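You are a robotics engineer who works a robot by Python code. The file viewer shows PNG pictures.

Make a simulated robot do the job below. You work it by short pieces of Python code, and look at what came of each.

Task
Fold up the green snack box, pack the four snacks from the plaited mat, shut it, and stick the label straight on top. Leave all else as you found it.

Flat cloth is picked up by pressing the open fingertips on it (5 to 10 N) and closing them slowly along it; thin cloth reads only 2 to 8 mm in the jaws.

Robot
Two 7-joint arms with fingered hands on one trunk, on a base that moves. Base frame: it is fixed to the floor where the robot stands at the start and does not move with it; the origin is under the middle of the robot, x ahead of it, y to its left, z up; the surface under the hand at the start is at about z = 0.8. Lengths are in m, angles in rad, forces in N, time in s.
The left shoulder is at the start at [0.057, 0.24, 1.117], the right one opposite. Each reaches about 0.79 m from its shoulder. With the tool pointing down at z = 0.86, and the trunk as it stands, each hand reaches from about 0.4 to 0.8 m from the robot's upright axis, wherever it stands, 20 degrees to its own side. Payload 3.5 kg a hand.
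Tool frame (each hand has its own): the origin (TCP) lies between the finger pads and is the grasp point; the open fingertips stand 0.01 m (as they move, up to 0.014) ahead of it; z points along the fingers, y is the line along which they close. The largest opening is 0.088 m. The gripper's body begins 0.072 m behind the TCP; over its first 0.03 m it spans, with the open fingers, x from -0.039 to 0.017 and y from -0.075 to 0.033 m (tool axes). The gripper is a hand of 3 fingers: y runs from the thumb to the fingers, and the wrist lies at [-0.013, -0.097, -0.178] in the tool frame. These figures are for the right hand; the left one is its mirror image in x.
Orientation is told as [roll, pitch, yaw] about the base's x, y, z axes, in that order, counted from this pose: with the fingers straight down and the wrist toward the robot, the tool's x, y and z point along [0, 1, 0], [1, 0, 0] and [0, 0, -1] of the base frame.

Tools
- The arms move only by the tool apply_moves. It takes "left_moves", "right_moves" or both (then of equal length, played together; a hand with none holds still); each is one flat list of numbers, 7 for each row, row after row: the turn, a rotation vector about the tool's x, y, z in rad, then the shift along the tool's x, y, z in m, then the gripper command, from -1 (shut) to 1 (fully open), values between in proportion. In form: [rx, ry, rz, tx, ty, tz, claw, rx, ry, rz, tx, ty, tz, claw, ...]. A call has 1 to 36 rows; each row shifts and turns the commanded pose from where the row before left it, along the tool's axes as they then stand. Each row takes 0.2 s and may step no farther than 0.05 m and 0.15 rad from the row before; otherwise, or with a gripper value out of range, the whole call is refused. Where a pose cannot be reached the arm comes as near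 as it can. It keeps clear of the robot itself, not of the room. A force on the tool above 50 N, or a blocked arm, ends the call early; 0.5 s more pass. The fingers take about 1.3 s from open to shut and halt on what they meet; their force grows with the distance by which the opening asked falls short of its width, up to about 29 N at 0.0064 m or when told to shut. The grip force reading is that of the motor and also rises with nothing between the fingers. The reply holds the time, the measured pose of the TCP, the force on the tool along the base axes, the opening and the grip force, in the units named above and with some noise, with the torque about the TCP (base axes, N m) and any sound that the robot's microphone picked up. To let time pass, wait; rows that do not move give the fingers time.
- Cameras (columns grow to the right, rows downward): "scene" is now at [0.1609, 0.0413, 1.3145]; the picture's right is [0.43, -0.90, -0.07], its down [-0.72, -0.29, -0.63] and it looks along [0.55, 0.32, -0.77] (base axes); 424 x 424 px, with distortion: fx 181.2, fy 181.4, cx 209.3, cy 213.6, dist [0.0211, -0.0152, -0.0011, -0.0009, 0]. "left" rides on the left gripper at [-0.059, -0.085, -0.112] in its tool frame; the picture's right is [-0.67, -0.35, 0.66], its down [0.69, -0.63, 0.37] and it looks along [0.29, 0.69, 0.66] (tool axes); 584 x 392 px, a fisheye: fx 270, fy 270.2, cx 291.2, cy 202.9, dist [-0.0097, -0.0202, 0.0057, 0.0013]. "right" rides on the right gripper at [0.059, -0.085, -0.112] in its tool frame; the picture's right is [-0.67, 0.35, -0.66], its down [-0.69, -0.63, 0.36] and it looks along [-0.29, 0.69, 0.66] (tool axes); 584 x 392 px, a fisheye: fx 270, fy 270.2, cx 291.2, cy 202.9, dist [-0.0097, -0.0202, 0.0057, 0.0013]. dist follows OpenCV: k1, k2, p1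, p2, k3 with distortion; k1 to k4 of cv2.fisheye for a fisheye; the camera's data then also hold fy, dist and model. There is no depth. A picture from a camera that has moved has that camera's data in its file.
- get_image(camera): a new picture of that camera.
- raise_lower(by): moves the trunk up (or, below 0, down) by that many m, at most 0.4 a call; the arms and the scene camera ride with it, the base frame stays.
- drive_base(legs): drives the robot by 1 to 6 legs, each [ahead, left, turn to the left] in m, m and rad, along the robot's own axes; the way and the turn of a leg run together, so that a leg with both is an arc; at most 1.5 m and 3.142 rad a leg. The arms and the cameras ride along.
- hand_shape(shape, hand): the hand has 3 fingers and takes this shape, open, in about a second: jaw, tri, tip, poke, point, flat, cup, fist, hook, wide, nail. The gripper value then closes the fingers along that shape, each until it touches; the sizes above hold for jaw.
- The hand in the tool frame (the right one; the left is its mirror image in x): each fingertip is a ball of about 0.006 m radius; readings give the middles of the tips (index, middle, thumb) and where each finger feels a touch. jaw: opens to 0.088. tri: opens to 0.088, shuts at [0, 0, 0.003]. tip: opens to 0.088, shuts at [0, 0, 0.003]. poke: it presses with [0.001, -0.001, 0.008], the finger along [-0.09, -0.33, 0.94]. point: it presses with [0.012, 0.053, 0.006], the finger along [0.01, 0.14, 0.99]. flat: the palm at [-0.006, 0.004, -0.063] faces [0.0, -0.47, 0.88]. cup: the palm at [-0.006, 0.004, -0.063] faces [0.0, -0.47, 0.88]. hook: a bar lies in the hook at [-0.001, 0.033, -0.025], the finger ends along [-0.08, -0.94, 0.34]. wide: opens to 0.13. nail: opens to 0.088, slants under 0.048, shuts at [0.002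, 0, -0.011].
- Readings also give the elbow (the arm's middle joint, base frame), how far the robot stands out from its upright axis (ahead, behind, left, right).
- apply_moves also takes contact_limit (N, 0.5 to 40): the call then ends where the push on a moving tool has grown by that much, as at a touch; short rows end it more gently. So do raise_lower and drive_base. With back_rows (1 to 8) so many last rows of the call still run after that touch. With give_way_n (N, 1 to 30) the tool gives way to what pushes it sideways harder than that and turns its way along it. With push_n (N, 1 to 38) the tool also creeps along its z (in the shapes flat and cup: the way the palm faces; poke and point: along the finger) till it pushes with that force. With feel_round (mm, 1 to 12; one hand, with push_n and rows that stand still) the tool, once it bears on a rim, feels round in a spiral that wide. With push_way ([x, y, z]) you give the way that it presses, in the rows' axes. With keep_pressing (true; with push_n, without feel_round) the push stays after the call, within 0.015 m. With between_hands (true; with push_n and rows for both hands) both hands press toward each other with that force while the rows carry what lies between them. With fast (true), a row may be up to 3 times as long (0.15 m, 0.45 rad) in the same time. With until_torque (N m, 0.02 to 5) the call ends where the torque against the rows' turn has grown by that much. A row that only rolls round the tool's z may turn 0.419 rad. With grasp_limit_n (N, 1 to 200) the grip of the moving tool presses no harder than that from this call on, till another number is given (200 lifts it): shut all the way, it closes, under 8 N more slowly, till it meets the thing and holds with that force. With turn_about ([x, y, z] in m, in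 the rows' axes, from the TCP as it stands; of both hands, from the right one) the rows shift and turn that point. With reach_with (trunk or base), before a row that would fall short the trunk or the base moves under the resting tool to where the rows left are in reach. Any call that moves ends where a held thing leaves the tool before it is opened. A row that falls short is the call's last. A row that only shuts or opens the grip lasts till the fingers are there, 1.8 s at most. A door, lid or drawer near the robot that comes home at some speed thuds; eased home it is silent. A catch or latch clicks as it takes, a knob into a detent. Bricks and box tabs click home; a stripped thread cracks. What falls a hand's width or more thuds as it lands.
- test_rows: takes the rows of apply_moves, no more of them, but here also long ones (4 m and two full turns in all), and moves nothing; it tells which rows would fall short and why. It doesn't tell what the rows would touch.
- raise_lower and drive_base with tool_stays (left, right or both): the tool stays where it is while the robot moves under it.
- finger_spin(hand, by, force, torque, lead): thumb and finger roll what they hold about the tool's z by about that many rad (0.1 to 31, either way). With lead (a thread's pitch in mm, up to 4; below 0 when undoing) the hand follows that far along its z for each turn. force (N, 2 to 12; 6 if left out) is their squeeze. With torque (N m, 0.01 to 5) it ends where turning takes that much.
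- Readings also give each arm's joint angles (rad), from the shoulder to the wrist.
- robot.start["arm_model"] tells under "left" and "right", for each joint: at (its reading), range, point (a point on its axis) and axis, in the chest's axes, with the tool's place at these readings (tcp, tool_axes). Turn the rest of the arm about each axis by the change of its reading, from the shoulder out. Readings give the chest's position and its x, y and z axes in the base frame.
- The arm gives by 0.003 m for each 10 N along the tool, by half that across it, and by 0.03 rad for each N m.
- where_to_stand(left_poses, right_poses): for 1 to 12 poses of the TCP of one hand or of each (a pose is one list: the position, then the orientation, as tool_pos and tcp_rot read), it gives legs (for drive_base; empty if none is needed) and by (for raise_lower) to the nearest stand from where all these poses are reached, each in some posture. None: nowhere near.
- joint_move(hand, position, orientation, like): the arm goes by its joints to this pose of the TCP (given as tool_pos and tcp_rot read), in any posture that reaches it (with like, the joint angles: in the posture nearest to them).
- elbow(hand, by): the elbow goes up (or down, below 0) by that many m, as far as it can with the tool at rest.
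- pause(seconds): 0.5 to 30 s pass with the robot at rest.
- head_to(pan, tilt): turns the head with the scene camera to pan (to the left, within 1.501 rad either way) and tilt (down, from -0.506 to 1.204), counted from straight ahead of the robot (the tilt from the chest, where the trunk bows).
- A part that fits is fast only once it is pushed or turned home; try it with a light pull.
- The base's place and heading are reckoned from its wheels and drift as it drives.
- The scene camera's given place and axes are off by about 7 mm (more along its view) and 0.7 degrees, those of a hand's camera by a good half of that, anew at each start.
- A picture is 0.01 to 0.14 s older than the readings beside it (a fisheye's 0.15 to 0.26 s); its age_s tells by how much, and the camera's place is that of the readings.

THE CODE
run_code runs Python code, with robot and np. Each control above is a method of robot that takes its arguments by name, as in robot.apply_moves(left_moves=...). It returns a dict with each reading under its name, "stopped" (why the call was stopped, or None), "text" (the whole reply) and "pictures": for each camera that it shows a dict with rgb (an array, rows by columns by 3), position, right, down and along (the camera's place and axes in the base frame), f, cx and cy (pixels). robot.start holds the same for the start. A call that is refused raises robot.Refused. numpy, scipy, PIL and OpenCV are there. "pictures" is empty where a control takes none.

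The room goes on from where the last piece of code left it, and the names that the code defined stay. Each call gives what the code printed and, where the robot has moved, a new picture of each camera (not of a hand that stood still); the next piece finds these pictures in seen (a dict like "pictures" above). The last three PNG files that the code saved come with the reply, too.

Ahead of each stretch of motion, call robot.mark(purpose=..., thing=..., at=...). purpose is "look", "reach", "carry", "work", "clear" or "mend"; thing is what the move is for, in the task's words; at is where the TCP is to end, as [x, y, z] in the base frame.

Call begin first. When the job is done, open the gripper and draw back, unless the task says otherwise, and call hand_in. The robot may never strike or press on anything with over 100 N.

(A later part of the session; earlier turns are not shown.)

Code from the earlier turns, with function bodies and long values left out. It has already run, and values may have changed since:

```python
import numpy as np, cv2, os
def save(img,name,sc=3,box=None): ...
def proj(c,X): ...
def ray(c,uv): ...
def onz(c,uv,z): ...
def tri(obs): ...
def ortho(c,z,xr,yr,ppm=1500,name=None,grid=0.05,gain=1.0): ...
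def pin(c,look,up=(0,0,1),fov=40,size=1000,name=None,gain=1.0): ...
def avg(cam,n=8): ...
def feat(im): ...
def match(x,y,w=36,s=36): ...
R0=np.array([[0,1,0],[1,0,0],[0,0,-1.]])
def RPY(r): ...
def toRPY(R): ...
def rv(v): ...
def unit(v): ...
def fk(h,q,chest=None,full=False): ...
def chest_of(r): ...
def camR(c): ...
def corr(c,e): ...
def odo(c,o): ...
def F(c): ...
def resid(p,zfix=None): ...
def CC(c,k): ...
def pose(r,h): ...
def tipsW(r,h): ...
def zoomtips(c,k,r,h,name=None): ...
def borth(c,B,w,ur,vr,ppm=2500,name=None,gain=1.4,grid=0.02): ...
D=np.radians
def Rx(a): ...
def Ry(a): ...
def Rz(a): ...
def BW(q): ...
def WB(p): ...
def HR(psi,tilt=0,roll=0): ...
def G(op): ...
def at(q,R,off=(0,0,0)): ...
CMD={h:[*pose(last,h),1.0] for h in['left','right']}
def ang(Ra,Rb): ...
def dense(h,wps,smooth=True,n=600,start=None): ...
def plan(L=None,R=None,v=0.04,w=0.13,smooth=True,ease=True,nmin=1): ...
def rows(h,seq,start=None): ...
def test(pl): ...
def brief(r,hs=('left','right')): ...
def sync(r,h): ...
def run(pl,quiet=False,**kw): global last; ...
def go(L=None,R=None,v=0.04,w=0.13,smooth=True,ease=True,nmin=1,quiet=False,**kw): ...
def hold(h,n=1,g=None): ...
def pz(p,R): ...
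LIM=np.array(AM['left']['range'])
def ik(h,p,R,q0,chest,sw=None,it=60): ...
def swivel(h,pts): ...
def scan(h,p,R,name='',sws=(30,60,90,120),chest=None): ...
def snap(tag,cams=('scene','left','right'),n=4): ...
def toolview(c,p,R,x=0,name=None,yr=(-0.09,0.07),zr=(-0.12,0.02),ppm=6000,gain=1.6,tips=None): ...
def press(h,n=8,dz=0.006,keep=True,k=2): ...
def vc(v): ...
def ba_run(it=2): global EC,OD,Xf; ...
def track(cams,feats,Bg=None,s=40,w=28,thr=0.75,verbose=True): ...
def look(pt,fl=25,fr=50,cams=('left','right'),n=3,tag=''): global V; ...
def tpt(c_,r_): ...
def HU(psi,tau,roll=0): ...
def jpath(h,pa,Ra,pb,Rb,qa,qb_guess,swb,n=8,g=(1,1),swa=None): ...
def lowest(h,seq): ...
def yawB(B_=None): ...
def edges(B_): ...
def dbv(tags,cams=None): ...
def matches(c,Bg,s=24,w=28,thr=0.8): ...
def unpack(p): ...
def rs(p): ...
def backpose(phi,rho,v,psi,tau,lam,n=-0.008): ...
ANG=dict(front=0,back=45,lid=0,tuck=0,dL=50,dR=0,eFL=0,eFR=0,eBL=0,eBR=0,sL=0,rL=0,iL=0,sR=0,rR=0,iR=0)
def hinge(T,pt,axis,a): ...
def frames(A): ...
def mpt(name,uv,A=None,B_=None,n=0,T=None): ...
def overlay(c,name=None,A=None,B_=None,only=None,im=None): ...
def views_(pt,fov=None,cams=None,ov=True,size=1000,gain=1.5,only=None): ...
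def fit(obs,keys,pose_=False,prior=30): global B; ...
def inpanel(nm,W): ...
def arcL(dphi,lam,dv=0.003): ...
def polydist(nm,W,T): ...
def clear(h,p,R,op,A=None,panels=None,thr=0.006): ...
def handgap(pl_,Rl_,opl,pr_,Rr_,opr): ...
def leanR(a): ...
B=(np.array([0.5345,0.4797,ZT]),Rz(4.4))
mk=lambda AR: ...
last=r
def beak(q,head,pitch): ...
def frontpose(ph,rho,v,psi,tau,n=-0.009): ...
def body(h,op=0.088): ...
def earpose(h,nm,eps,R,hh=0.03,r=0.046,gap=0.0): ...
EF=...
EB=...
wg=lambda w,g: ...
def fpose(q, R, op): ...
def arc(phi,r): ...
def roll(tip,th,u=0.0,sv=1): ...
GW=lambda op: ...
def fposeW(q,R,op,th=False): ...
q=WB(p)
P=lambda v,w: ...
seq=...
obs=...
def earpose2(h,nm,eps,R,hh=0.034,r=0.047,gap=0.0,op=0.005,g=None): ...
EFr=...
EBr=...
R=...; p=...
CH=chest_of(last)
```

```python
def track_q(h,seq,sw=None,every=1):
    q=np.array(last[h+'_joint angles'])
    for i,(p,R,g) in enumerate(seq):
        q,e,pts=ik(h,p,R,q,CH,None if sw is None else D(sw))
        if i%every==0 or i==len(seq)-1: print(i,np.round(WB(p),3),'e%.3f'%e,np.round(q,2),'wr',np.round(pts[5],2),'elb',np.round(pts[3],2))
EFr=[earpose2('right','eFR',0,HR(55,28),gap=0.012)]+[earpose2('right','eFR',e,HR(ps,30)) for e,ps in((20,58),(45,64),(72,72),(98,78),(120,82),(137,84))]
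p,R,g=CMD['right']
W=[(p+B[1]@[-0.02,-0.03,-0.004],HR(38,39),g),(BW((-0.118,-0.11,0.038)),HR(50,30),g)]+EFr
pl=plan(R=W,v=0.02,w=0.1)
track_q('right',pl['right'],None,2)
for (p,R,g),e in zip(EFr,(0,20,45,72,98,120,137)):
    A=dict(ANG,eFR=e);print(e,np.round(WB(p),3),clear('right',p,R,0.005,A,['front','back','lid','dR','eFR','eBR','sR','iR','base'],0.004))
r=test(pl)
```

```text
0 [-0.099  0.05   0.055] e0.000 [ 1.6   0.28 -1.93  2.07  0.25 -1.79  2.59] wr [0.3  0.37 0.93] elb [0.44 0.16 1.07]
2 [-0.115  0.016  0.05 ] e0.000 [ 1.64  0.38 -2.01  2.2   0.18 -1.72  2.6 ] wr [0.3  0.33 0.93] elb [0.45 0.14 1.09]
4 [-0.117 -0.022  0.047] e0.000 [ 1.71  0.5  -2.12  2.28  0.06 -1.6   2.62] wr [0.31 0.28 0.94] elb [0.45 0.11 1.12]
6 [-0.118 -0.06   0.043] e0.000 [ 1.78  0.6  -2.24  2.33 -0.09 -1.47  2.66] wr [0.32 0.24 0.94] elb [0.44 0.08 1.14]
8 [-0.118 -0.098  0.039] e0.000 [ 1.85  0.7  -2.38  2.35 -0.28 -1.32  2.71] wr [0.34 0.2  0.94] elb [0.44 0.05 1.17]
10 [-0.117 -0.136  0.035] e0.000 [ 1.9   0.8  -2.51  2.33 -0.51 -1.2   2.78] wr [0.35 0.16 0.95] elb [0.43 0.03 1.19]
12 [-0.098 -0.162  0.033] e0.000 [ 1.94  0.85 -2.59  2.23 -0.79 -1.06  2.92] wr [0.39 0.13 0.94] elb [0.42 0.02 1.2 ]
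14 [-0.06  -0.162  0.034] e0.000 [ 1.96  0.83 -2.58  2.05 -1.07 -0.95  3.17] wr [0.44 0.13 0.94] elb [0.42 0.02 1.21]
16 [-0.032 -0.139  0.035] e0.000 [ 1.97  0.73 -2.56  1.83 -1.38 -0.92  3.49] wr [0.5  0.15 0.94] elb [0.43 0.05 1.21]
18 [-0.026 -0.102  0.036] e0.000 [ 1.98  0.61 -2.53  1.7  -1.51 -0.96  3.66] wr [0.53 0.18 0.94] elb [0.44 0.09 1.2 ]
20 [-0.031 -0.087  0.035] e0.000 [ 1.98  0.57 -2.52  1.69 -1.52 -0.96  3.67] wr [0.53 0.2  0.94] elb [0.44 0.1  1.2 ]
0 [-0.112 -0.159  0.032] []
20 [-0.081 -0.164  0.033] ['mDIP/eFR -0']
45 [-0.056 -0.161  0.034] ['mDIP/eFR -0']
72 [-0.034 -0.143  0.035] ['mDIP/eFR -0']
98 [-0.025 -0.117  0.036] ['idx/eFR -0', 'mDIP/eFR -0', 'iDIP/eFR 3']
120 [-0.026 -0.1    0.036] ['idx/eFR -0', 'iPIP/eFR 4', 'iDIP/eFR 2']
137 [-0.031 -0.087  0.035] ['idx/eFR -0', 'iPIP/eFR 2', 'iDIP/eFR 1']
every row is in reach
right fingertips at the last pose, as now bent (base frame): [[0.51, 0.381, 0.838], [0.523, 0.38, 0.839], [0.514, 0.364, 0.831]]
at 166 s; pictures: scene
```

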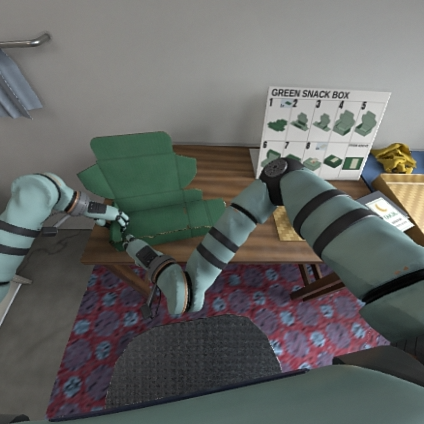

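```python
def scanb(h,p,R,name='',sws=(30,50,70,90),q0=None):
    print(name)
    for s in sws:
        best=None
        for q_ in ([q0] if q0 is not None else [[0.8,0.5,-0.7,1.6,a,-1.0,b] for a,b in((1.5,0),(0.5,1.2),(2.4,-1))]):
            q2,e,pts=ik(h,p,R,q_,CH,D(s));q2=(q2+np.pi)%(2*np.pi)-np.pi
            if e<1e-3 and q2[5]<0 and q2[3]>0: best=(q2,pts);break
        if best: print('  sw',s,np.round(best[0],2),'elb',np.round(best[1][3],2),'wr',np.round(best[1][5],2),'OK' if np.all((best[0]>LIM[:,0])&(best[0]<LIM[:,1])) else 'LIM')
        else: print('  sw',s,'none')
scanb('right',*EFr[0][:2],'EF0');scanb('right',*EFr[-1][:2],'EF6')
B_old=B;B=(np.array([0.478,0.472,0.802]),Rz(-27))
scanb('right',*earpose2('right','eBR',0,HR(92,35),gap=0.012)[:2],'EB0');scanb('right',*earpose2('right','eBR',137,HR(92,35))[:2],'EB6')
for nm,(q,psi,t,op) in dict(pre=((-0.01,-0.265,-0.03),90,55,0.088),up=((0,-0.117,0.107),90,44,0.088),hor=((0,-0.063,0.077),90,28,0.054),end=((0,-0.096,0.013),90,0,0.01)).items():
    scanb('right',*fposeW(q,HR(psi,t),op)[:2],nm)
edges(B);B=B_old
```

```text
EF0
  sw 30 [ 0.12  0.47 -0.28  2.28  1.28 -1.17 -0.16] elb [ 0.14 -0.    0.84] wr [0.37 0.14 0.95] OK
  sw 50 [ 0.24  0.76 -0.48  2.29  1.15 -0.86 -0.  ] elb [ 0.18 -0.07  0.89] wr [0.37 0.14 0.95] OK
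  sw 70 [ 0.44  1.01 -0.76  2.3   0.88 -0.57  0.3 ] elb [ 0.23 -0.11  0.95] wr [0.37 0.14 0.95] OK
  sw 90 [ 0.78  1.19 -1.18  2.32  0.25 -0.4   1.  ] elb [ 0.28 -0.12  1.02] wr [0.37 0.14 0.95] OK
EF6
  sw 30 [ 0.62  0.35 -0.37  1.68  1.86 -1.42 -0.56] elb [0.29 0.05 0.87] wr [0.53 0.2  0.94] OK
  sw 50 [ 0.73  0.58 -0.63  1.69  1.97 -1.09 -0.67] elb [0.32 0.   0.91] wr [0.53 0.2  0.94] OK
  sw 70 [ 0.92  0.76 -0.94  1.7   2.16 -0.78 -0.85] elb [ 0.35 -0.03  0.96] wr [0.53 0.2  0.94] OK
  sw 90 [ 1.17  0.87 -1.31  1.71  2.56 -0.52 -1.22] elb [ 0.38 -0.03  1.03] wr [0.53 0.2  0.94] OK
EB0
  sw 30 [ 0.23  0.44 -0.19  2.03  1.6  -1.13 -0.49] elb [0.18 0.01 0.84] wr [0.43 0.11 0.92] OK
  sw 50 [ 0.31  0.72 -0.41  2.04  1.6  -0.78 -0.5 ] elb [ 0.2  -0.06  0.88] wr [0.43 0.11 0.92] OK
  sw 70 [ 0.48  0.97 -0.7   2.05  1.61 -0.42 -0.52] elb [ 0.24 -0.1   0.94] wr [0.43 0.11 0.92] OK
  sw 90 [ 0.78  1.15 -1.1   2.06  1.7  -0.06 -0.63] elb [ 0.29 -0.12  1.01] wr [0.43 0.11 0.92] OK
EB6
  sw 30 [ 0.31  0.43 -0.52  2.13  1.15 -0.92 -0.18] elb [0.2  0.02 0.84] wr [0.39 0.21 0.93] OK
  sw 50 [ 0.48  0.67 -0.75  2.14  0.95 -0.63  0.08] elb [ 0.25 -0.03  0.88] wr [0.39 0.21 0.93] OK
  sw 70 [ 0.73  0.86 -1.06  2.15  0.48 -0.42  0.64] elb [ 0.3  -0.06  0.95] wr [0.39 0.21 0.93] OK
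  sw 90 [ 1.07  0.96 -1.45  2.16 -0.26 -0.42  1.57] elb [ 0.35 -0.06  1.02] wr [0.39 0.21 0.93] OK
pre
  sw 30 [-0.37  0.14  0.11  1.85  2.34 -1.53 -1.37] elb [-0.01  0.08  0.85] wr [0.25 0.03 0.75] OK
  sw 50 [-0.37  0.41 -0.11  1.85  2.48 -1.21 -1.62] elb [-0.01  0.01  0.87] wr [0.25 0.03 0.75] OK
  sw 70 [-0.31  0.67 -0.34  1.85  2.75 -0.96 -1.94] elb [ 0.02 -0.06  0.89] wr [0.25 0.03 0.75] OK
  sw 90 [-0.18  0.91 -0.62  1.86 -3.11 -0.82 -2.35] elb [ 0.07 -0.1   0.92] wr [0.25 0.03 0.75] LIM
up
  sw 30 [ 0.04  0.5  -0.39  2.37  1.28 -0.81 -0.37] elb [ 0.12 -0.01  0.84] wr [0.33 0.16 0.94] OK
  sw 50 [ 0.19  0.78 -0.6   2.38  1.   -0.48 -0.1 ] elb [ 0.17 -0.07  0.89] wr [0.33 0.16 0.94] OK
  sw 70 [ 0.43  1.01 -0.89  2.39  0.17 -0.29  0.76] elb [ 0.22 -0.11  0.95] wr [0.33 0.16 0.94] OK
  sw 90 [ 0.82  1.16 -1.34  2.4  -0.71 -0.45  1.86] elb [ 0.29 -0.12  1.02] wr [0.33 0.16 0.94] OK
hor
  sw 30 [ 0.39  0.42 -0.59  2.28  0.98 -1.19  0.23] elb [0.22 0.03 0.84] wr [0.37 0.23 0.98] OK
  sw 50 [ 0.59  0.66 -0.81  2.3   0.82 -0.96  0.5 ] elb [ 0.28 -0.03  0.89] wr [0.37 0.23 0.98] OK
  sw 70 [ 0.86  0.85 -1.1   2.31  0.55 -0.78  0.89] elb [ 0.33 -0.05  0.96] wr [0.37 0.23 0.98] OK
  sw 90 [ 1.2   0.94 -1.48  2.31  0.19 -0.71  1.43] elb [ 0.38 -0.05  1.04] wr [0.37 0.23 0.98] OK
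end
  sw 30 [ 0.57  0.32 -0.67  2.15  1.17 -1.85  0.6 ] elb [0.27 0.07 0.85] wr [0.4  0.28 1.  ] OK
  sw 50 [ 0.78  0.54 -0.88  2.16  1.17 -1.59  0.75] elb [0.33 0.02 0.91] wr [0.4  0.28 1.  ] OK
  sw 70 [ 1.03  0.7  -1.15  2.17  1.12 -1.32  0.91] elb [ 0.37 -0.    0.98] wr [0.4  0.28 1.  ] OK
  sw 90 [ 1.35  0.78 -1.48  2.18  1.02 -1.05  1.1 ] elb [0.41 0.   1.06] wr [0.4  0.28 1.  ] OK
left edge v at u=-.07,.07,.175,.22: [np.float64(0.175), np.float64(0.226), np.float64(0.264), np.float64(0.281)]  front edge u at v=.11,.06,0,-.11: [np.float64(-0.103), np.float64(-0.085), np.float64(-0.063), np.float64(-0.024)]
at 166 s; pictures: none, as the robot has not moved
```

```python
qa=np.array(last['right_joint angles'])
tgt=earpose2('right','eFR',0,HR(55,28),gap=0.02)
qb,e,_=ik('right',tgt[0],tgt[1],[0.24,0.76,-0.48,2.29,1.15,-0.86,0],CH,D(48));print(qb,e,WB(tgt[0]))
for t in np.linspace(0,1,13):
    q=qa+(qb-qa)*t;p,R,pts,_=fk('right',q,CH,True);P_,r_=body('right',0.005);W_=p+P_@R.T
    print(round(t,2),np.round(WB(p),3),'low',round((W_[:,2]-r_).min()-0.8,3),'wr',np.round(pts[5],2),clear('right',p,R,0.005,None,['front','eFR','sR','base'],0.01))
```

```text
[ 0.2121  0.7299 -0.4572  2.2988  1.1647 -0.8865 -0.0214] 5.869349663824932e-06 [-0.1153 -0.159   0.032 ]
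0.0 [-0.098  0.055  0.058] low 0.047 wr [0.3  0.38 0.93] ['mid/front 5']
0.08 [-0.106  0.049  0.043] low 0.033 wr [0.3  0.38 0.94] ['mDIP/front 6']
0.17 [-0.114  0.042  0.031] low 0.022 wr [0.3  0.38 0.95] []
0.25 [-0.122  0.034  0.023] low 0.015 wr [0.31 0.37 0.96] []
0.33 [-0.129  0.025  0.019] low 0.011 wr [0.32 0.36 0.97] []
0.42 [-0.133  0.014  0.017] low 0.01 wr [0.33 0.35 0.97] []
0.5 [-0.135 -0.     0.017] low 0.01 wr [0.35 0.33 0.97] []
0.58 [-0.134 -0.017  0.019] low 0.012 wr [0.36 0.3  0.97] []
0.67 [-0.131 -0.038  0.021] low 0.014 wr [0.37 0.27 0.97] []
0.75 [-0.127 -0.063  0.023] low 0.015 wr [0.37 0.24 0.96] []
0.83 [-0.123 -0.092  0.025] low 0.017 wr [0.38 0.21 0.95] []
0.92 [-0.118 -0.124  0.028] low 0.02 wr [0.37 0.17 0.95] []
1.0 [-0.115 -0.159  0.032] low 0.023 wr [0.37 0.14 0.95] []
at 166 s; pictures: none, as the robot has not moved
```

```python
def jmove(h,p,R,like):
    global last
    r=robot.joint_move(hand=h,position=[float(x) for x in p],orientation=[float(x) for x in toRPY(R)],like=[float(x) for x in like]);last=r
    CMD[h][0],CMD[h][1]=np.array(p),R;brief(r,(h,));return r
p1=BW((-0.122,-0.152,0.058));R1=HR(55,28)
qb,e,_=ik('right',p1,R1,qb,CH,D(46))
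robot.mark(purpose='reach',thing='green snack box: front right ear',at=p1.tolist())
r=jmove('right',p1,R1,qb)
pl=plan(R=[(EFr[0][0]+B[1]@[0.004,0,0.004],)+EFr[0][1:]]+EFr[1:],v=0.014,w=0.08)
p,R,g=CMD['left'];n=len(pl['right'])
pl['left']=[(p+np.array([0,0,-0.0045])*min(1,(i+1)/2),R,g) for i in range(n)]
robot.mark(purpose='work',thing='green snack box: front right ear',at=pl['right'][-1][0].tolist())
r=run(pl)
V=snap('eFR')
ANG.update(eFR=135)
views_(BW((0.0,-0.08,0.04)),fov=dict(scene=50,left=60,right=80),gain=2.0)
```

```text
t 168.8 stopped: None {}
  right tcpB [-0.121  -0.1521  0.0581] err [ 1.  -0.   0.1] 0.005 F [-0.1  0.  -0.2] open 0.0055 0.2 elbow [0.185, -0.069, 0.8908]
    tipsB [[-0.119, -0.1414, 0.0586], [-0.1082, -0.1508, 0.0591], [-0.1248, -0.1573, 0.0519]] q [0.251, 0.75, -0.461, 2.388, 1.117, -0.953, 0.136]
   > left_touch: [[-0.0034, 0.0074, 0.0012], [0.0097, 0.0069, 0.0018], [0.0, -0.002, 0.0008]]
t 172.2 stopped: None {}
  right tcpB [-0.0311 -0.0867  0.0352] err [-0.1  0.6 -0.2] 0.004 F [-0.4 -0.7  0. ] open 0.0056 0.1 elbow [0.3231, -0.0083, 0.9199]
    tipsB [[-0.0346, -0.0764, 0.0361], [-0.0214, -0.0777, 0.0368], [-0.0319, -0.0928, 0.0287]] q [0.754, 0.616, -0.681, 1.705, 1.984, -1.031, -0.682]
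  left tcpB [0.0018 0.1086 0.0115] err [-0.2  0.8  1. ] 0.014 F [-0.6  1.1  6.1] open 0.0099 26.7 elbow [0.2748, 0.7769, 0.919]
    tipsB [[-0.0047, 0.0972, 0.0083], [0.0104, 0.1015, 0.0101], [-0.002, 0.1133, 0.0116]] q [0.593, 0.716, -0.244, 1.726, 1.965, -1.843, -0.361]
   > left_touch: [[-0.0069, 0.0103, 0.0038], [0.0073, 0.004, 0.0014], [-0.0033, -0.0024, -0.0005]]
   > left joints allow a turn about the tool's z of: [3.665, -2.618]
   > right joints allow a turn about the tool's z of: [2.269, -3.665]
at 172 s; pictures: scene, right, v_scene.png, v_left.png, v_right.png
```

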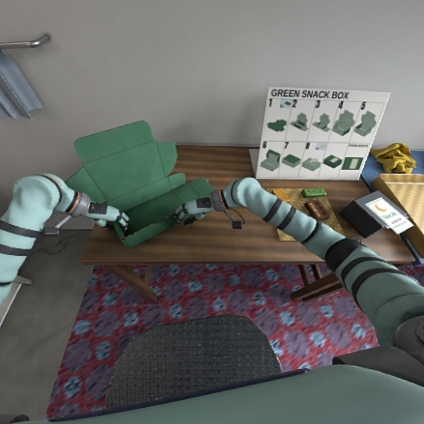

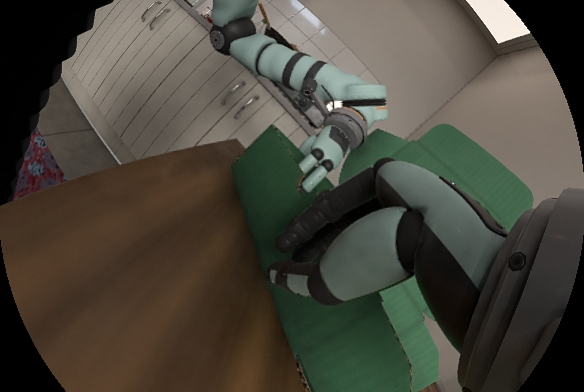

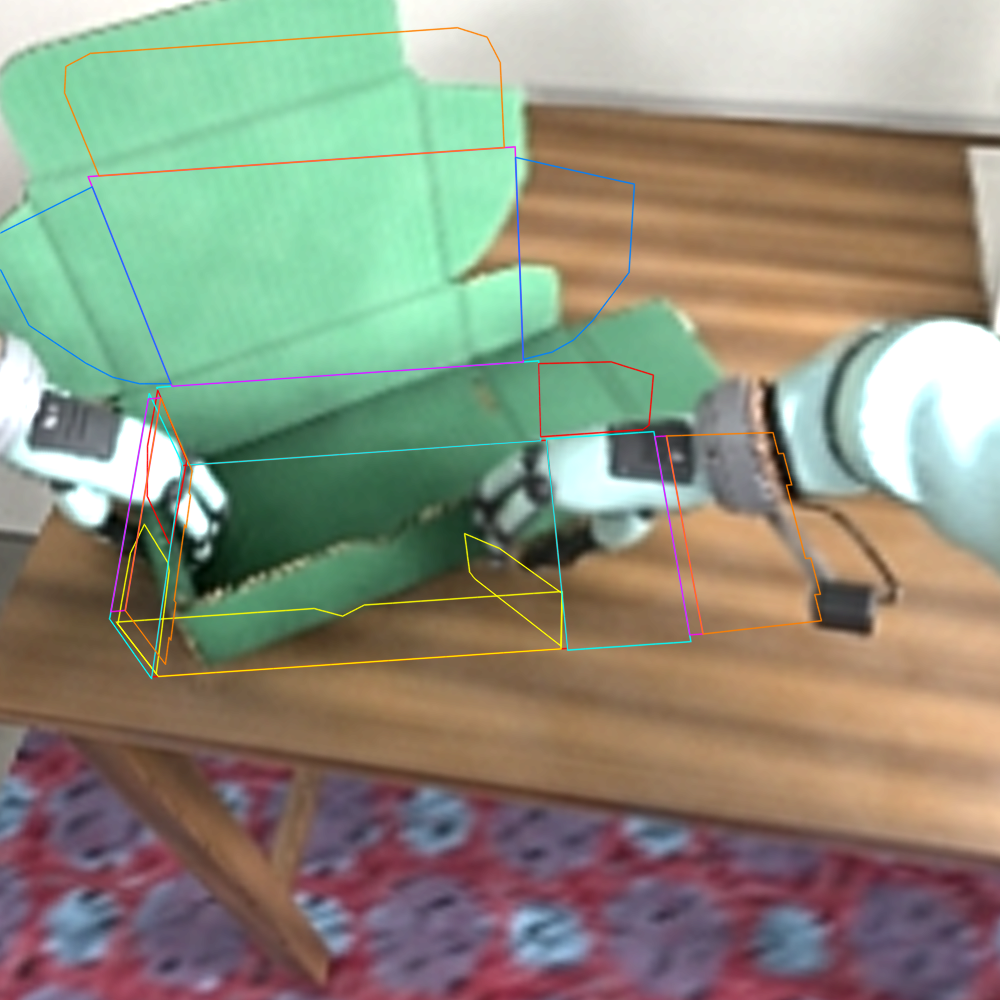

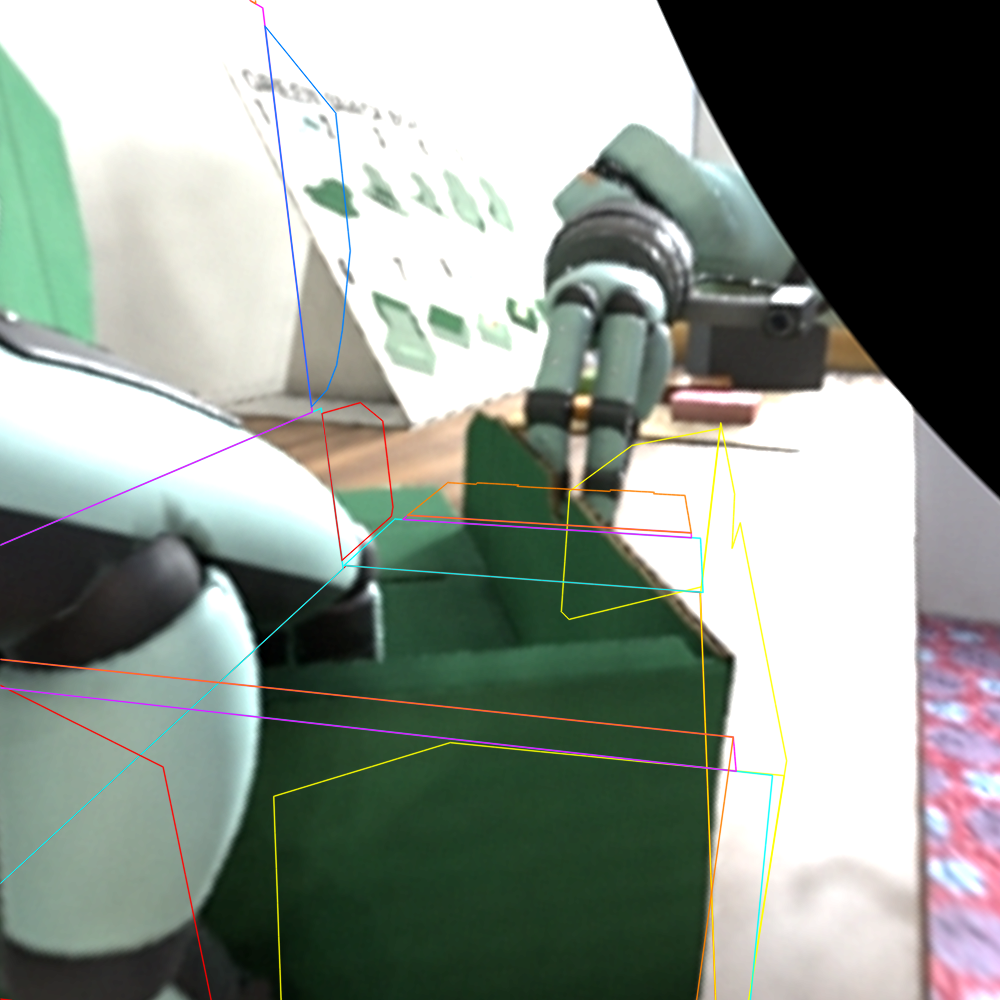

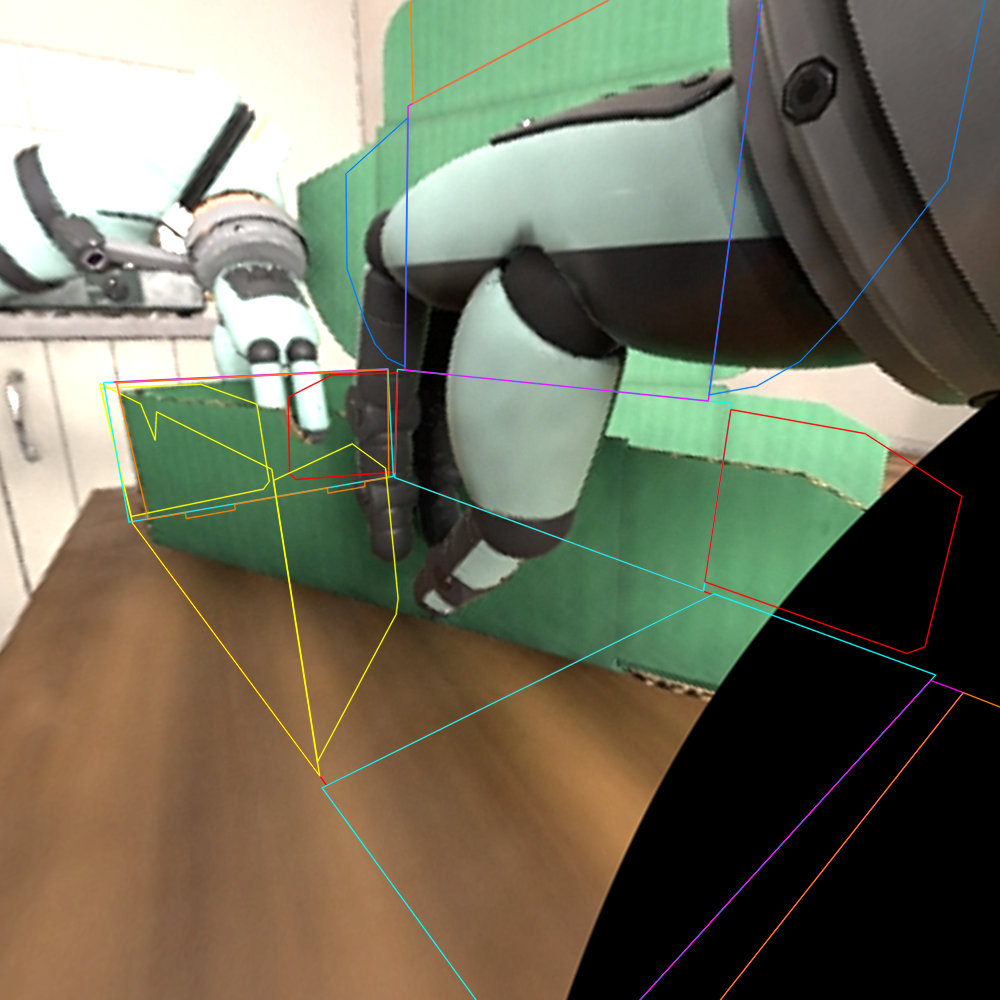

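```python
ANG.update(eFR=5)
B=(np.array([0.572,0.472,0.802]),Rz(25))
obs=[('scene','front',(-0.07,0.108),(207,664)),('scene','iR',(0.064,-0.2455),(665,298)),('scene','lid',(0.2705,-0.098),(415,73)),('scene','back',(0.135,-0.098),(452,279)),('scene','lid',(0.2705,0.098),(27,182)),
('left','front',(-0.135,0.1065),(731,658)),('left','base',(-0.07,-0.108),(519,643)),('left','iR',(-0.064,-0.2455),(444,488)),('left','base',(-0.051,-0.103),(444,577)),
('right','front',(-0.135,0.1065),(139,392)),('right','base',(-0.071,0.11),(152,541)),('right','base',(-0.071,-0.11),(622,668)),('right','front',(-0.135,-0.1065),(628,439)),('right','eFR',(-0.1305,-0.147),(808,476))]
fit(obs,['front','back','lid','eFR'],pose_=True,prior=10)
views_(BW((0.0,-0.03,0.04)),fov=dict(scene=55,left=70,right=80),gain=2.0,cams=['scene','right'])
print(WB(tipsW(last,'left')),WB(tipsW(last,'right')))
B_now=B;B=(np.array([0.4915,0.469,0.802]),Rz(-22));edges(B)
A0=dict(ANG);ANG['eFR']=0
for ps,t in((100,20),(115,20),(115,30),(125,25)):
    scanb('right',*earpose2('right','eFR',0,HR(ps,t),gap=0.012)[:2],'EF0 %d %d'%(ps,t),sws=(40,60))
scanb('right',*earpose2('right','eFR',137,HR(92,32))[:2],'EF6',sws=(40,60))
B=B_now;ANG.update(A0)
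```

```text
{'front': np.float64(88.4), 'back': np.float64(85.0), 'lid': np.float64(1.8), 'eFR': np.float64(-10.4)} [0.5758 0.4719 0.802 ] 26.04 res mm [ 2.4  3.2  4.3  2.1  2.6  2.  31.9  3.5  1.5  6.3  4.1  1.6  2.7  0.8]
[[-0.0088  0.1     0.0083]
 [ 0.0068  0.0987  0.0101]
 [-0.0007  0.1141  0.0116]] [[-0.0976 -0.0522  0.0361]
 [-0.0858 -0.0581  0.0368]
 [-0.1009 -0.0685  0.0287]]
left edge v at u=-.07,.07,.175,.22: [np.float64(0.178), np.float64(0.215), np.float64(0.243), np.float64(0.255)]  front edge u at v=.11,.06,0,-.11: [np.float64(-0.105), np.float64(-0.092), np.float64(-0.076), np.float64(-0.047)]
EF0 100 20
  sw 40 [ 0.31  0.63 -0.71  2.45  1.15 -1.23  0.14] elb [ 0.2  -0.03  0.86] wr [0.32 0.21 0.97] OK
  sw 60 [ 0.57  0.85 -0.97  2.47  0.96 -0.95  0.36] elb [ 0.26 -0.07  0.92] wr [0.32 0.21 0.97] OK
EF0 115 20
  sw 40 [ 0.38  0.59 -0.63  2.33  1.54 -1.36 -0.14] elb [ 0.22 -0.02  0.86] wr [0.36 0.21 0.97] OK
  sw 60 [ 0.6   0.82 -0.88  2.35  1.44 -0.99 -0.11] elb [ 0.27 -0.06  0.92] wr [0.36 0.21 0.97] OK
EF0 115 30
  sw 40 [ 0.27  0.61 -0.58  2.28  1.66 -1.18 -0.43] elb [ 0.19 -0.03  0.86] wr [0.36 0.19 0.94] OK
  sw 60 [ 0.49  0.85 -0.84  2.29  1.6  -0.8  -0.46] elb [ 0.24 -0.07  0.92] wr [0.36 0.19 0.94] OK
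EF0 125 25
  sw 40 [ 0.39  0.57 -0.6   2.23  1.79 -1.4  -0.39] elb [ 0.22 -0.01  0.86] wr [0.39 0.2  0.96] OK
  sw 60 [ 0.6   0.8  -0.85  2.24  1.77 -1.01 -0.48] elb [ 0.28 -0.06  0.92] wr [0.39 0.2  0.96] OK
EF6
  sw 40 [ 0.43  0.54 -0.71  2.17  1.06 -0.85 -0.01] elb [ 0.23 -0.    0.86] wr [0.38 0.23 0.94] OK
  sw 60 [ 0.66  0.75 -0.97  2.18  0.8  -0.6   0.33] elb [ 0.29 -0.04  0.92] wr [0.38 0.23 0.94] OK
at 172 s; pictures: v_scene.png, v_right.png
```

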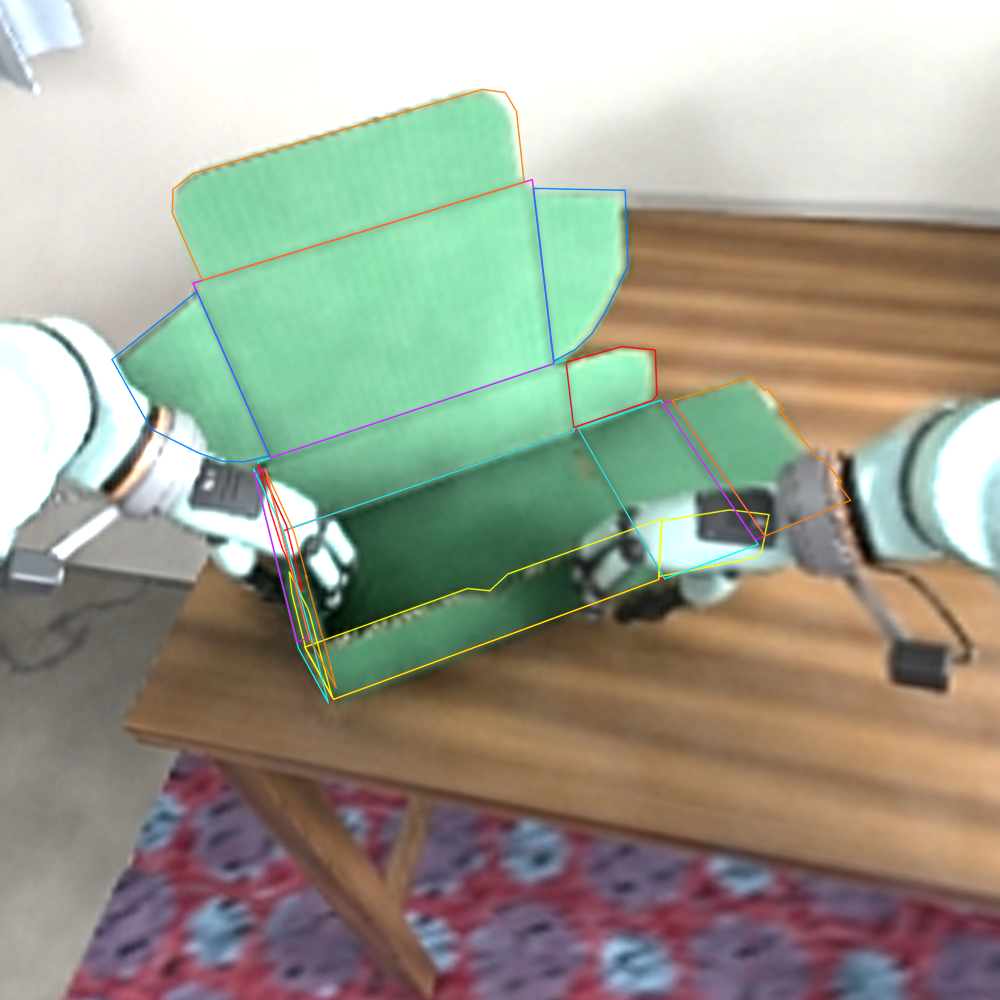

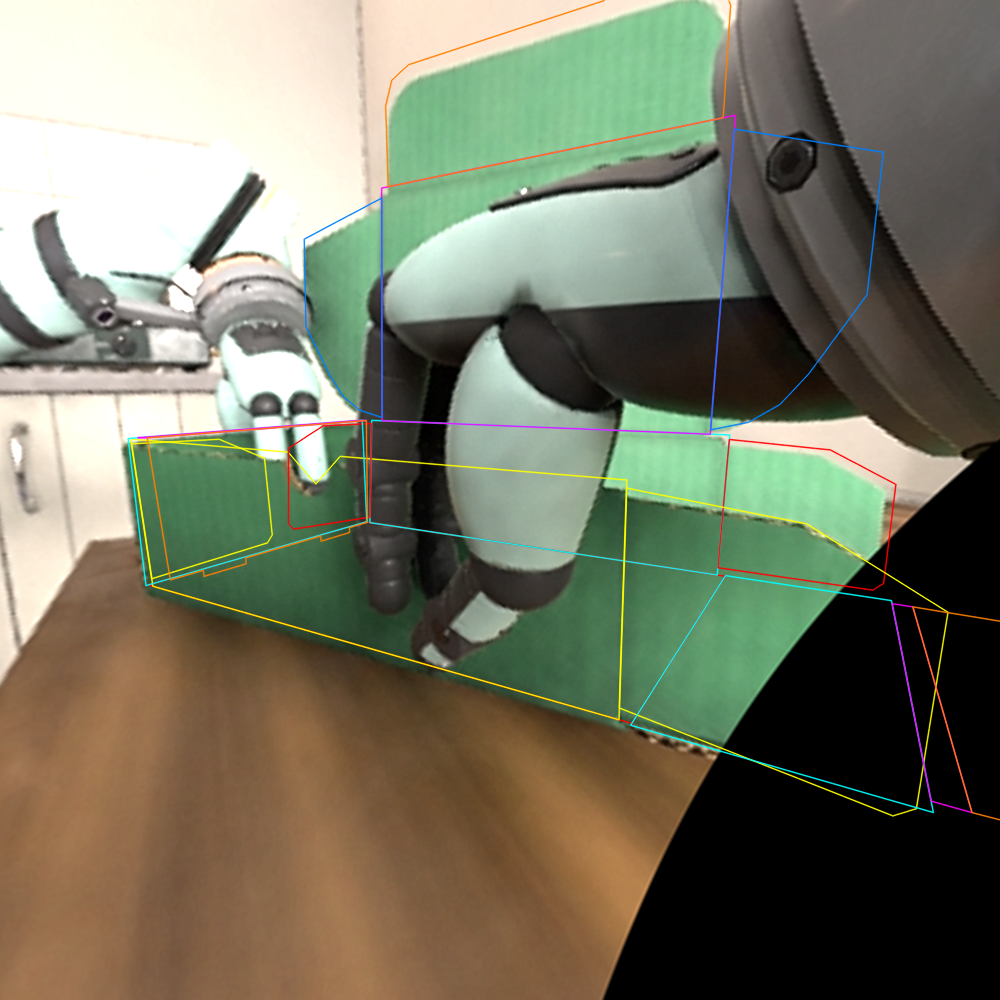

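```python
ANG['eFR']=0
Bn=(np.array([0.4915,0.469,0.802]),Rz(-22))
pl_,Rl_=pose(last,'left');pc,Rc,gl=CMD['left']
pv=np.array([pc[0],pc[1],pc[2]+0.0045])
def HRw(psi,t,ro=0): return Rz(psi)@Rx(ro)@Ry(-t)@R0
pr,Rr,gr=CMD['right']
Rpl=plan(R=[(pr+[-0.04,-0.012,0.02],HRw(90,30),gr),(np.array([0.40,0.355,0.885]),HRw(91,28),gr),(np.array([0.325,0.362,0.885]),HRw(93,25),gr)],v=0.03)['right']
Lpl=plan(L=[(pv,Rz(-3)@Rc,gl),(pv,Rz(-33)@Rc,gl)],v=0.003,w=0.07)['left']
Lpl=hold('left',2)+Lpl
n=max(len(Lpl),len(Rpl));pad=lambda s,n:s+[s[-1]]*(n-len(s))
pl={'left':pad(Lpl,n),'right':pad(Rpl,n)};print(n,len(Rpl))
r=robot.test_rows(**{h+'_moves':rows(h,s) for h,s in pl.items()});print(r['text'])
if 'every row is in reach' in r['text']:
    robot.mark(purpose='mend',thing='green snack box',at=pv.tolist())
    r=run(pl)
    V=snap('rot1');B=Bn
    views_(BW((0.0,-0.03,0.04)),fov=dict(scene=60,left=80,right=90),gain=2.0)
```

```text
14 9
every row is in reach
left fingertips at the last pose, as now bent (base frame): [[0.517, 0.562, 0.813], [0.533, 0.559, 0.815], [0.528, 0.576, 0.816]]
right fingertips at the last pose, as now bent (base frame): [[0.319, 0.371, 0.885], [0.333, 0.372, 0.885], [0.325, 0.355, 0.879]]
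t 175.9 stopped: None {}
  left tcpB [0.0001 0.1089 0.0133] err [-1.5  0.9 -1.7] 0.018 F [ 0.5 -0.6  0.6] open 0.0105 29.6 elbow [0.3289, 0.766, 0.9499]
    tipsB [[-0.0082, 0.1042, 0.0125], [-0.0035, 0.0945, 0.0098], [0.0072, 0.1096, 0.0134]] q [0.806, 0.721, -0.422, 1.478, 2.356, -2.203, -0.674]
  right tcpB [-0.2738  0.0117  0.0825] err [-0.3  0.2 -0.5] 0.003 F [-0.1 -0.2 -0.3] open 0.0056 0.1 elbow [0.268, -0.0668, 0.9242]
    tipsB [[-0.2742, 0.0226, 0.0825], [-0.262, 0.0176, 0.0832], [-0.2766, 0.0056, 0.0766]] q [0.581, 0.822, -0.782, 2.473, 1.475, -1.016, -0.021]
   > left_touch: [[-0.0005, 0.0072, 0.0008], [0.0089, 0.0084, 0.0023], [0.0025, -0.0025, -0.0008]]
   > left joints allow a turn about the tool's z of: [3.142, -3.316]
   > right joints allow a turn about the tool's z of: [0.175, -3.84]
at 176 s; pictures: scene, right, left, v_scene.png, v_left.png, v_right.png
```

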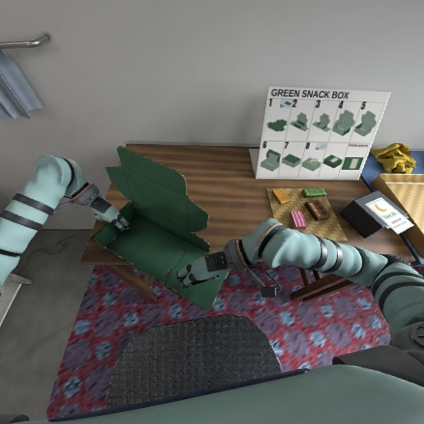

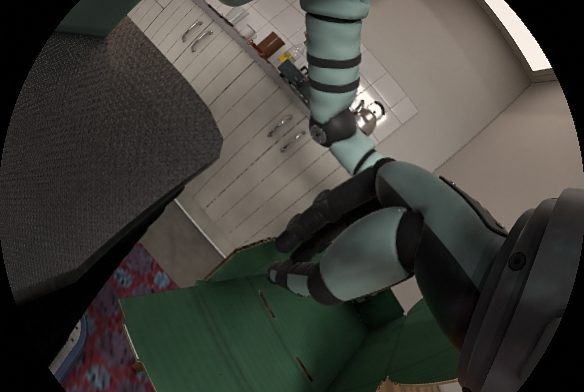

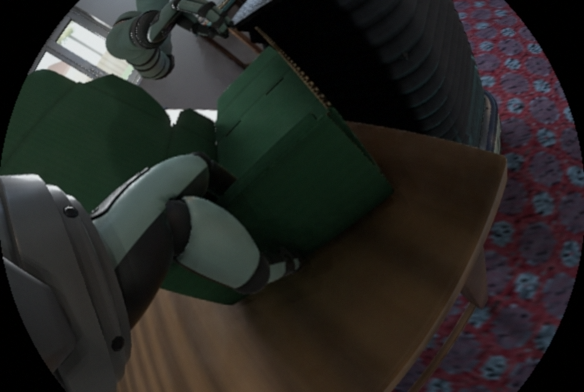

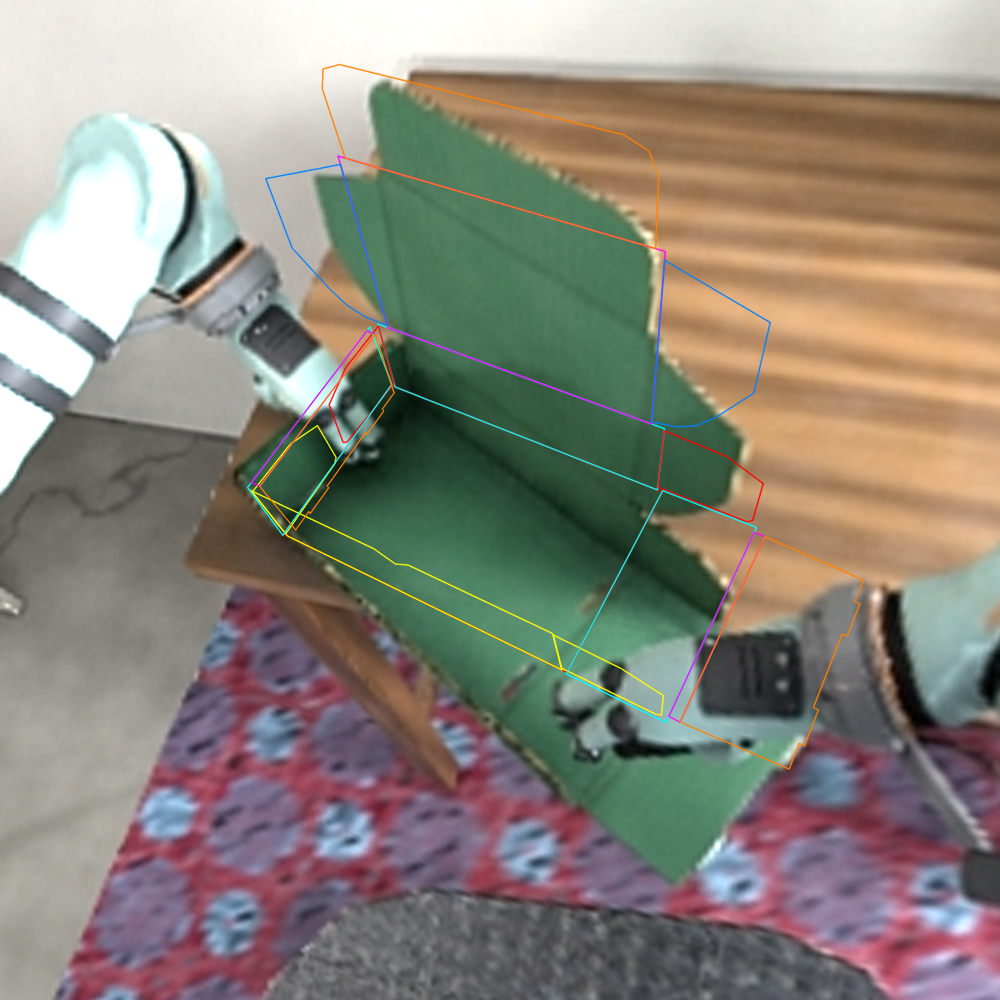

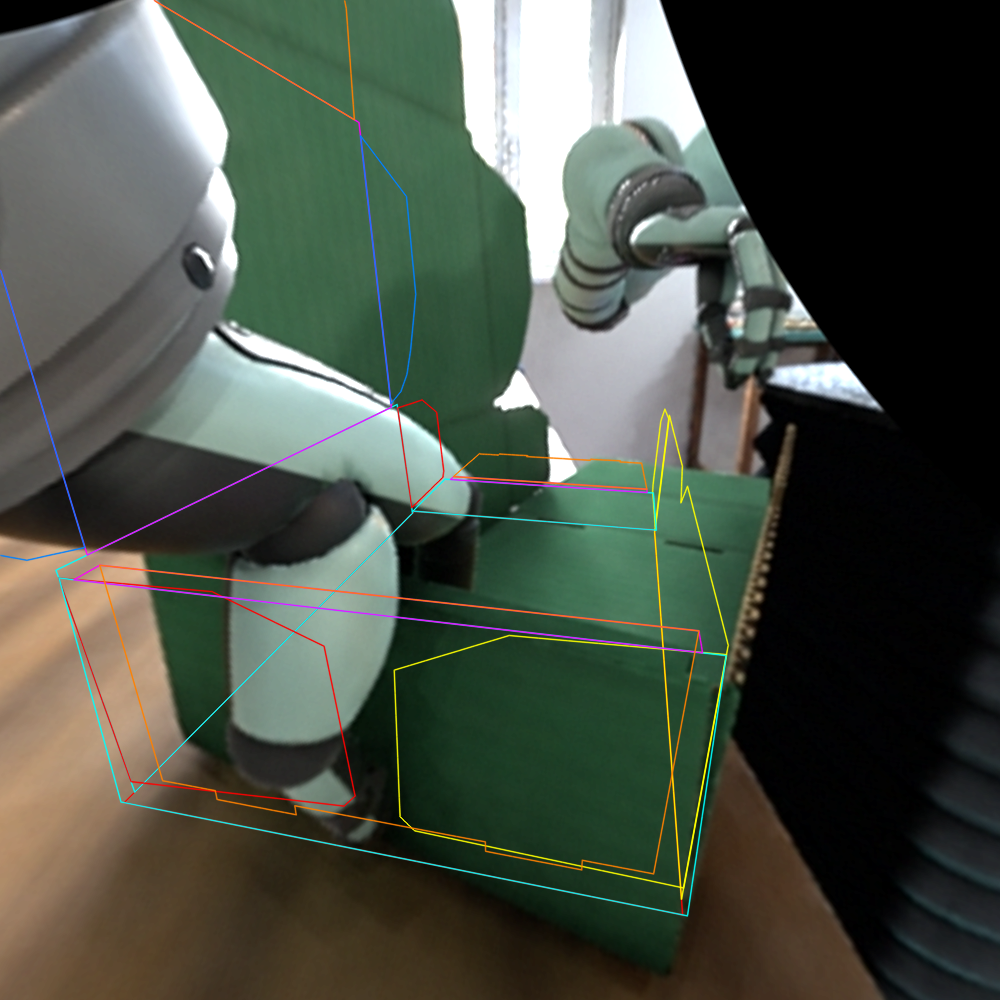

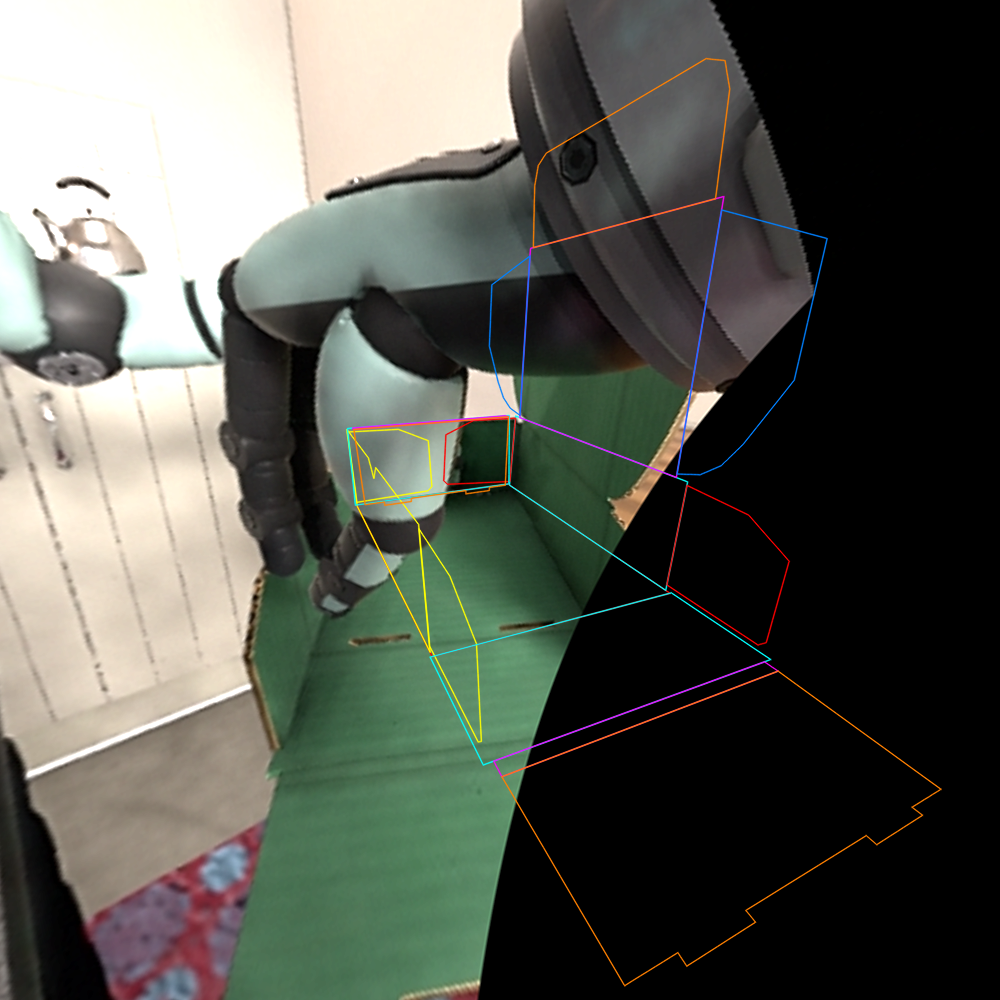

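```python
B=(np.array([0.46,0.49,0.802]),Rz(-40))
obs=[('scene','iR',(-0.064,-0.2455),(681,885)),('scene','base',(-0.051,-0.103),(504,697)),('scene','base',(0.022,-0.103),(582,610)),('scene','back',(0.135,-0.098),(640,515)),('scene','dL',(0.246,0.154),(316,178)),('scene','base',(0.07,0.101),(414,395)),
('left','base',(-0.071,0.11),(668,972)),('left','base',(0.071,0.11),(184,742)),('left','base',(-0.022,-0.103),(668,542)),('left','base',(-0.051,-0.103),(722,551)),('left','iR',(-0.064,-0.2455),(768,478)),
('right','base',(-0.051,-0.103),(352,642)),('right','base',(-0.022,-0.103),(410,637)),('right','base',(0.022,-0.103),(501,628)),('right','base',(0.051,-0.103),(553,623)),('right','sR',(-0.071,-0.175),(268,779))]
fit(obs,['back','lid'],pose_=True,prior=10)
edges(B);print(WB(tipsW(last,'left')),WB(tipsW(last,'right')))
views_(BW((0.0,-0.03,0.04)),fov=dict(scene=60,left=80,right=90),gain=2.0,cams=['scene','right'])
```

```text
{'back': np.float64(86.7), 'lid': np.float64(-4.2)} [0.4673 0.48   0.802 ] -36.89 res mm [6.3 2.3 4.1 7.  5.3 6.8 4.8 2.1 2.6 1.2 2.3 0.9 1.8 1.1 2.9 1.1]
left edge v at u=-.07,.07,.175,.22: [np.float64(0.169), np.float64(0.25), np.float64(0.31), np.float64(0.336)]  front edge u at v=.11,.06,0,-.11: [np.float64(-0.117), np.float64(-0.089), np.float64(-0.055), np.float64(0.007)]
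[[-0.0049  0.0988  0.0125]
 [ 0.0059  0.0986  0.0098]
 [-0.0026  0.1149  0.0134]] [[-0.0533 -0.1751  0.0825]
 [-0.0433 -0.1666  0.0832]
 [-0.0392 -0.1851  0.0766]]
at 176 s; pictures: v_scene.png, v_right.png
```

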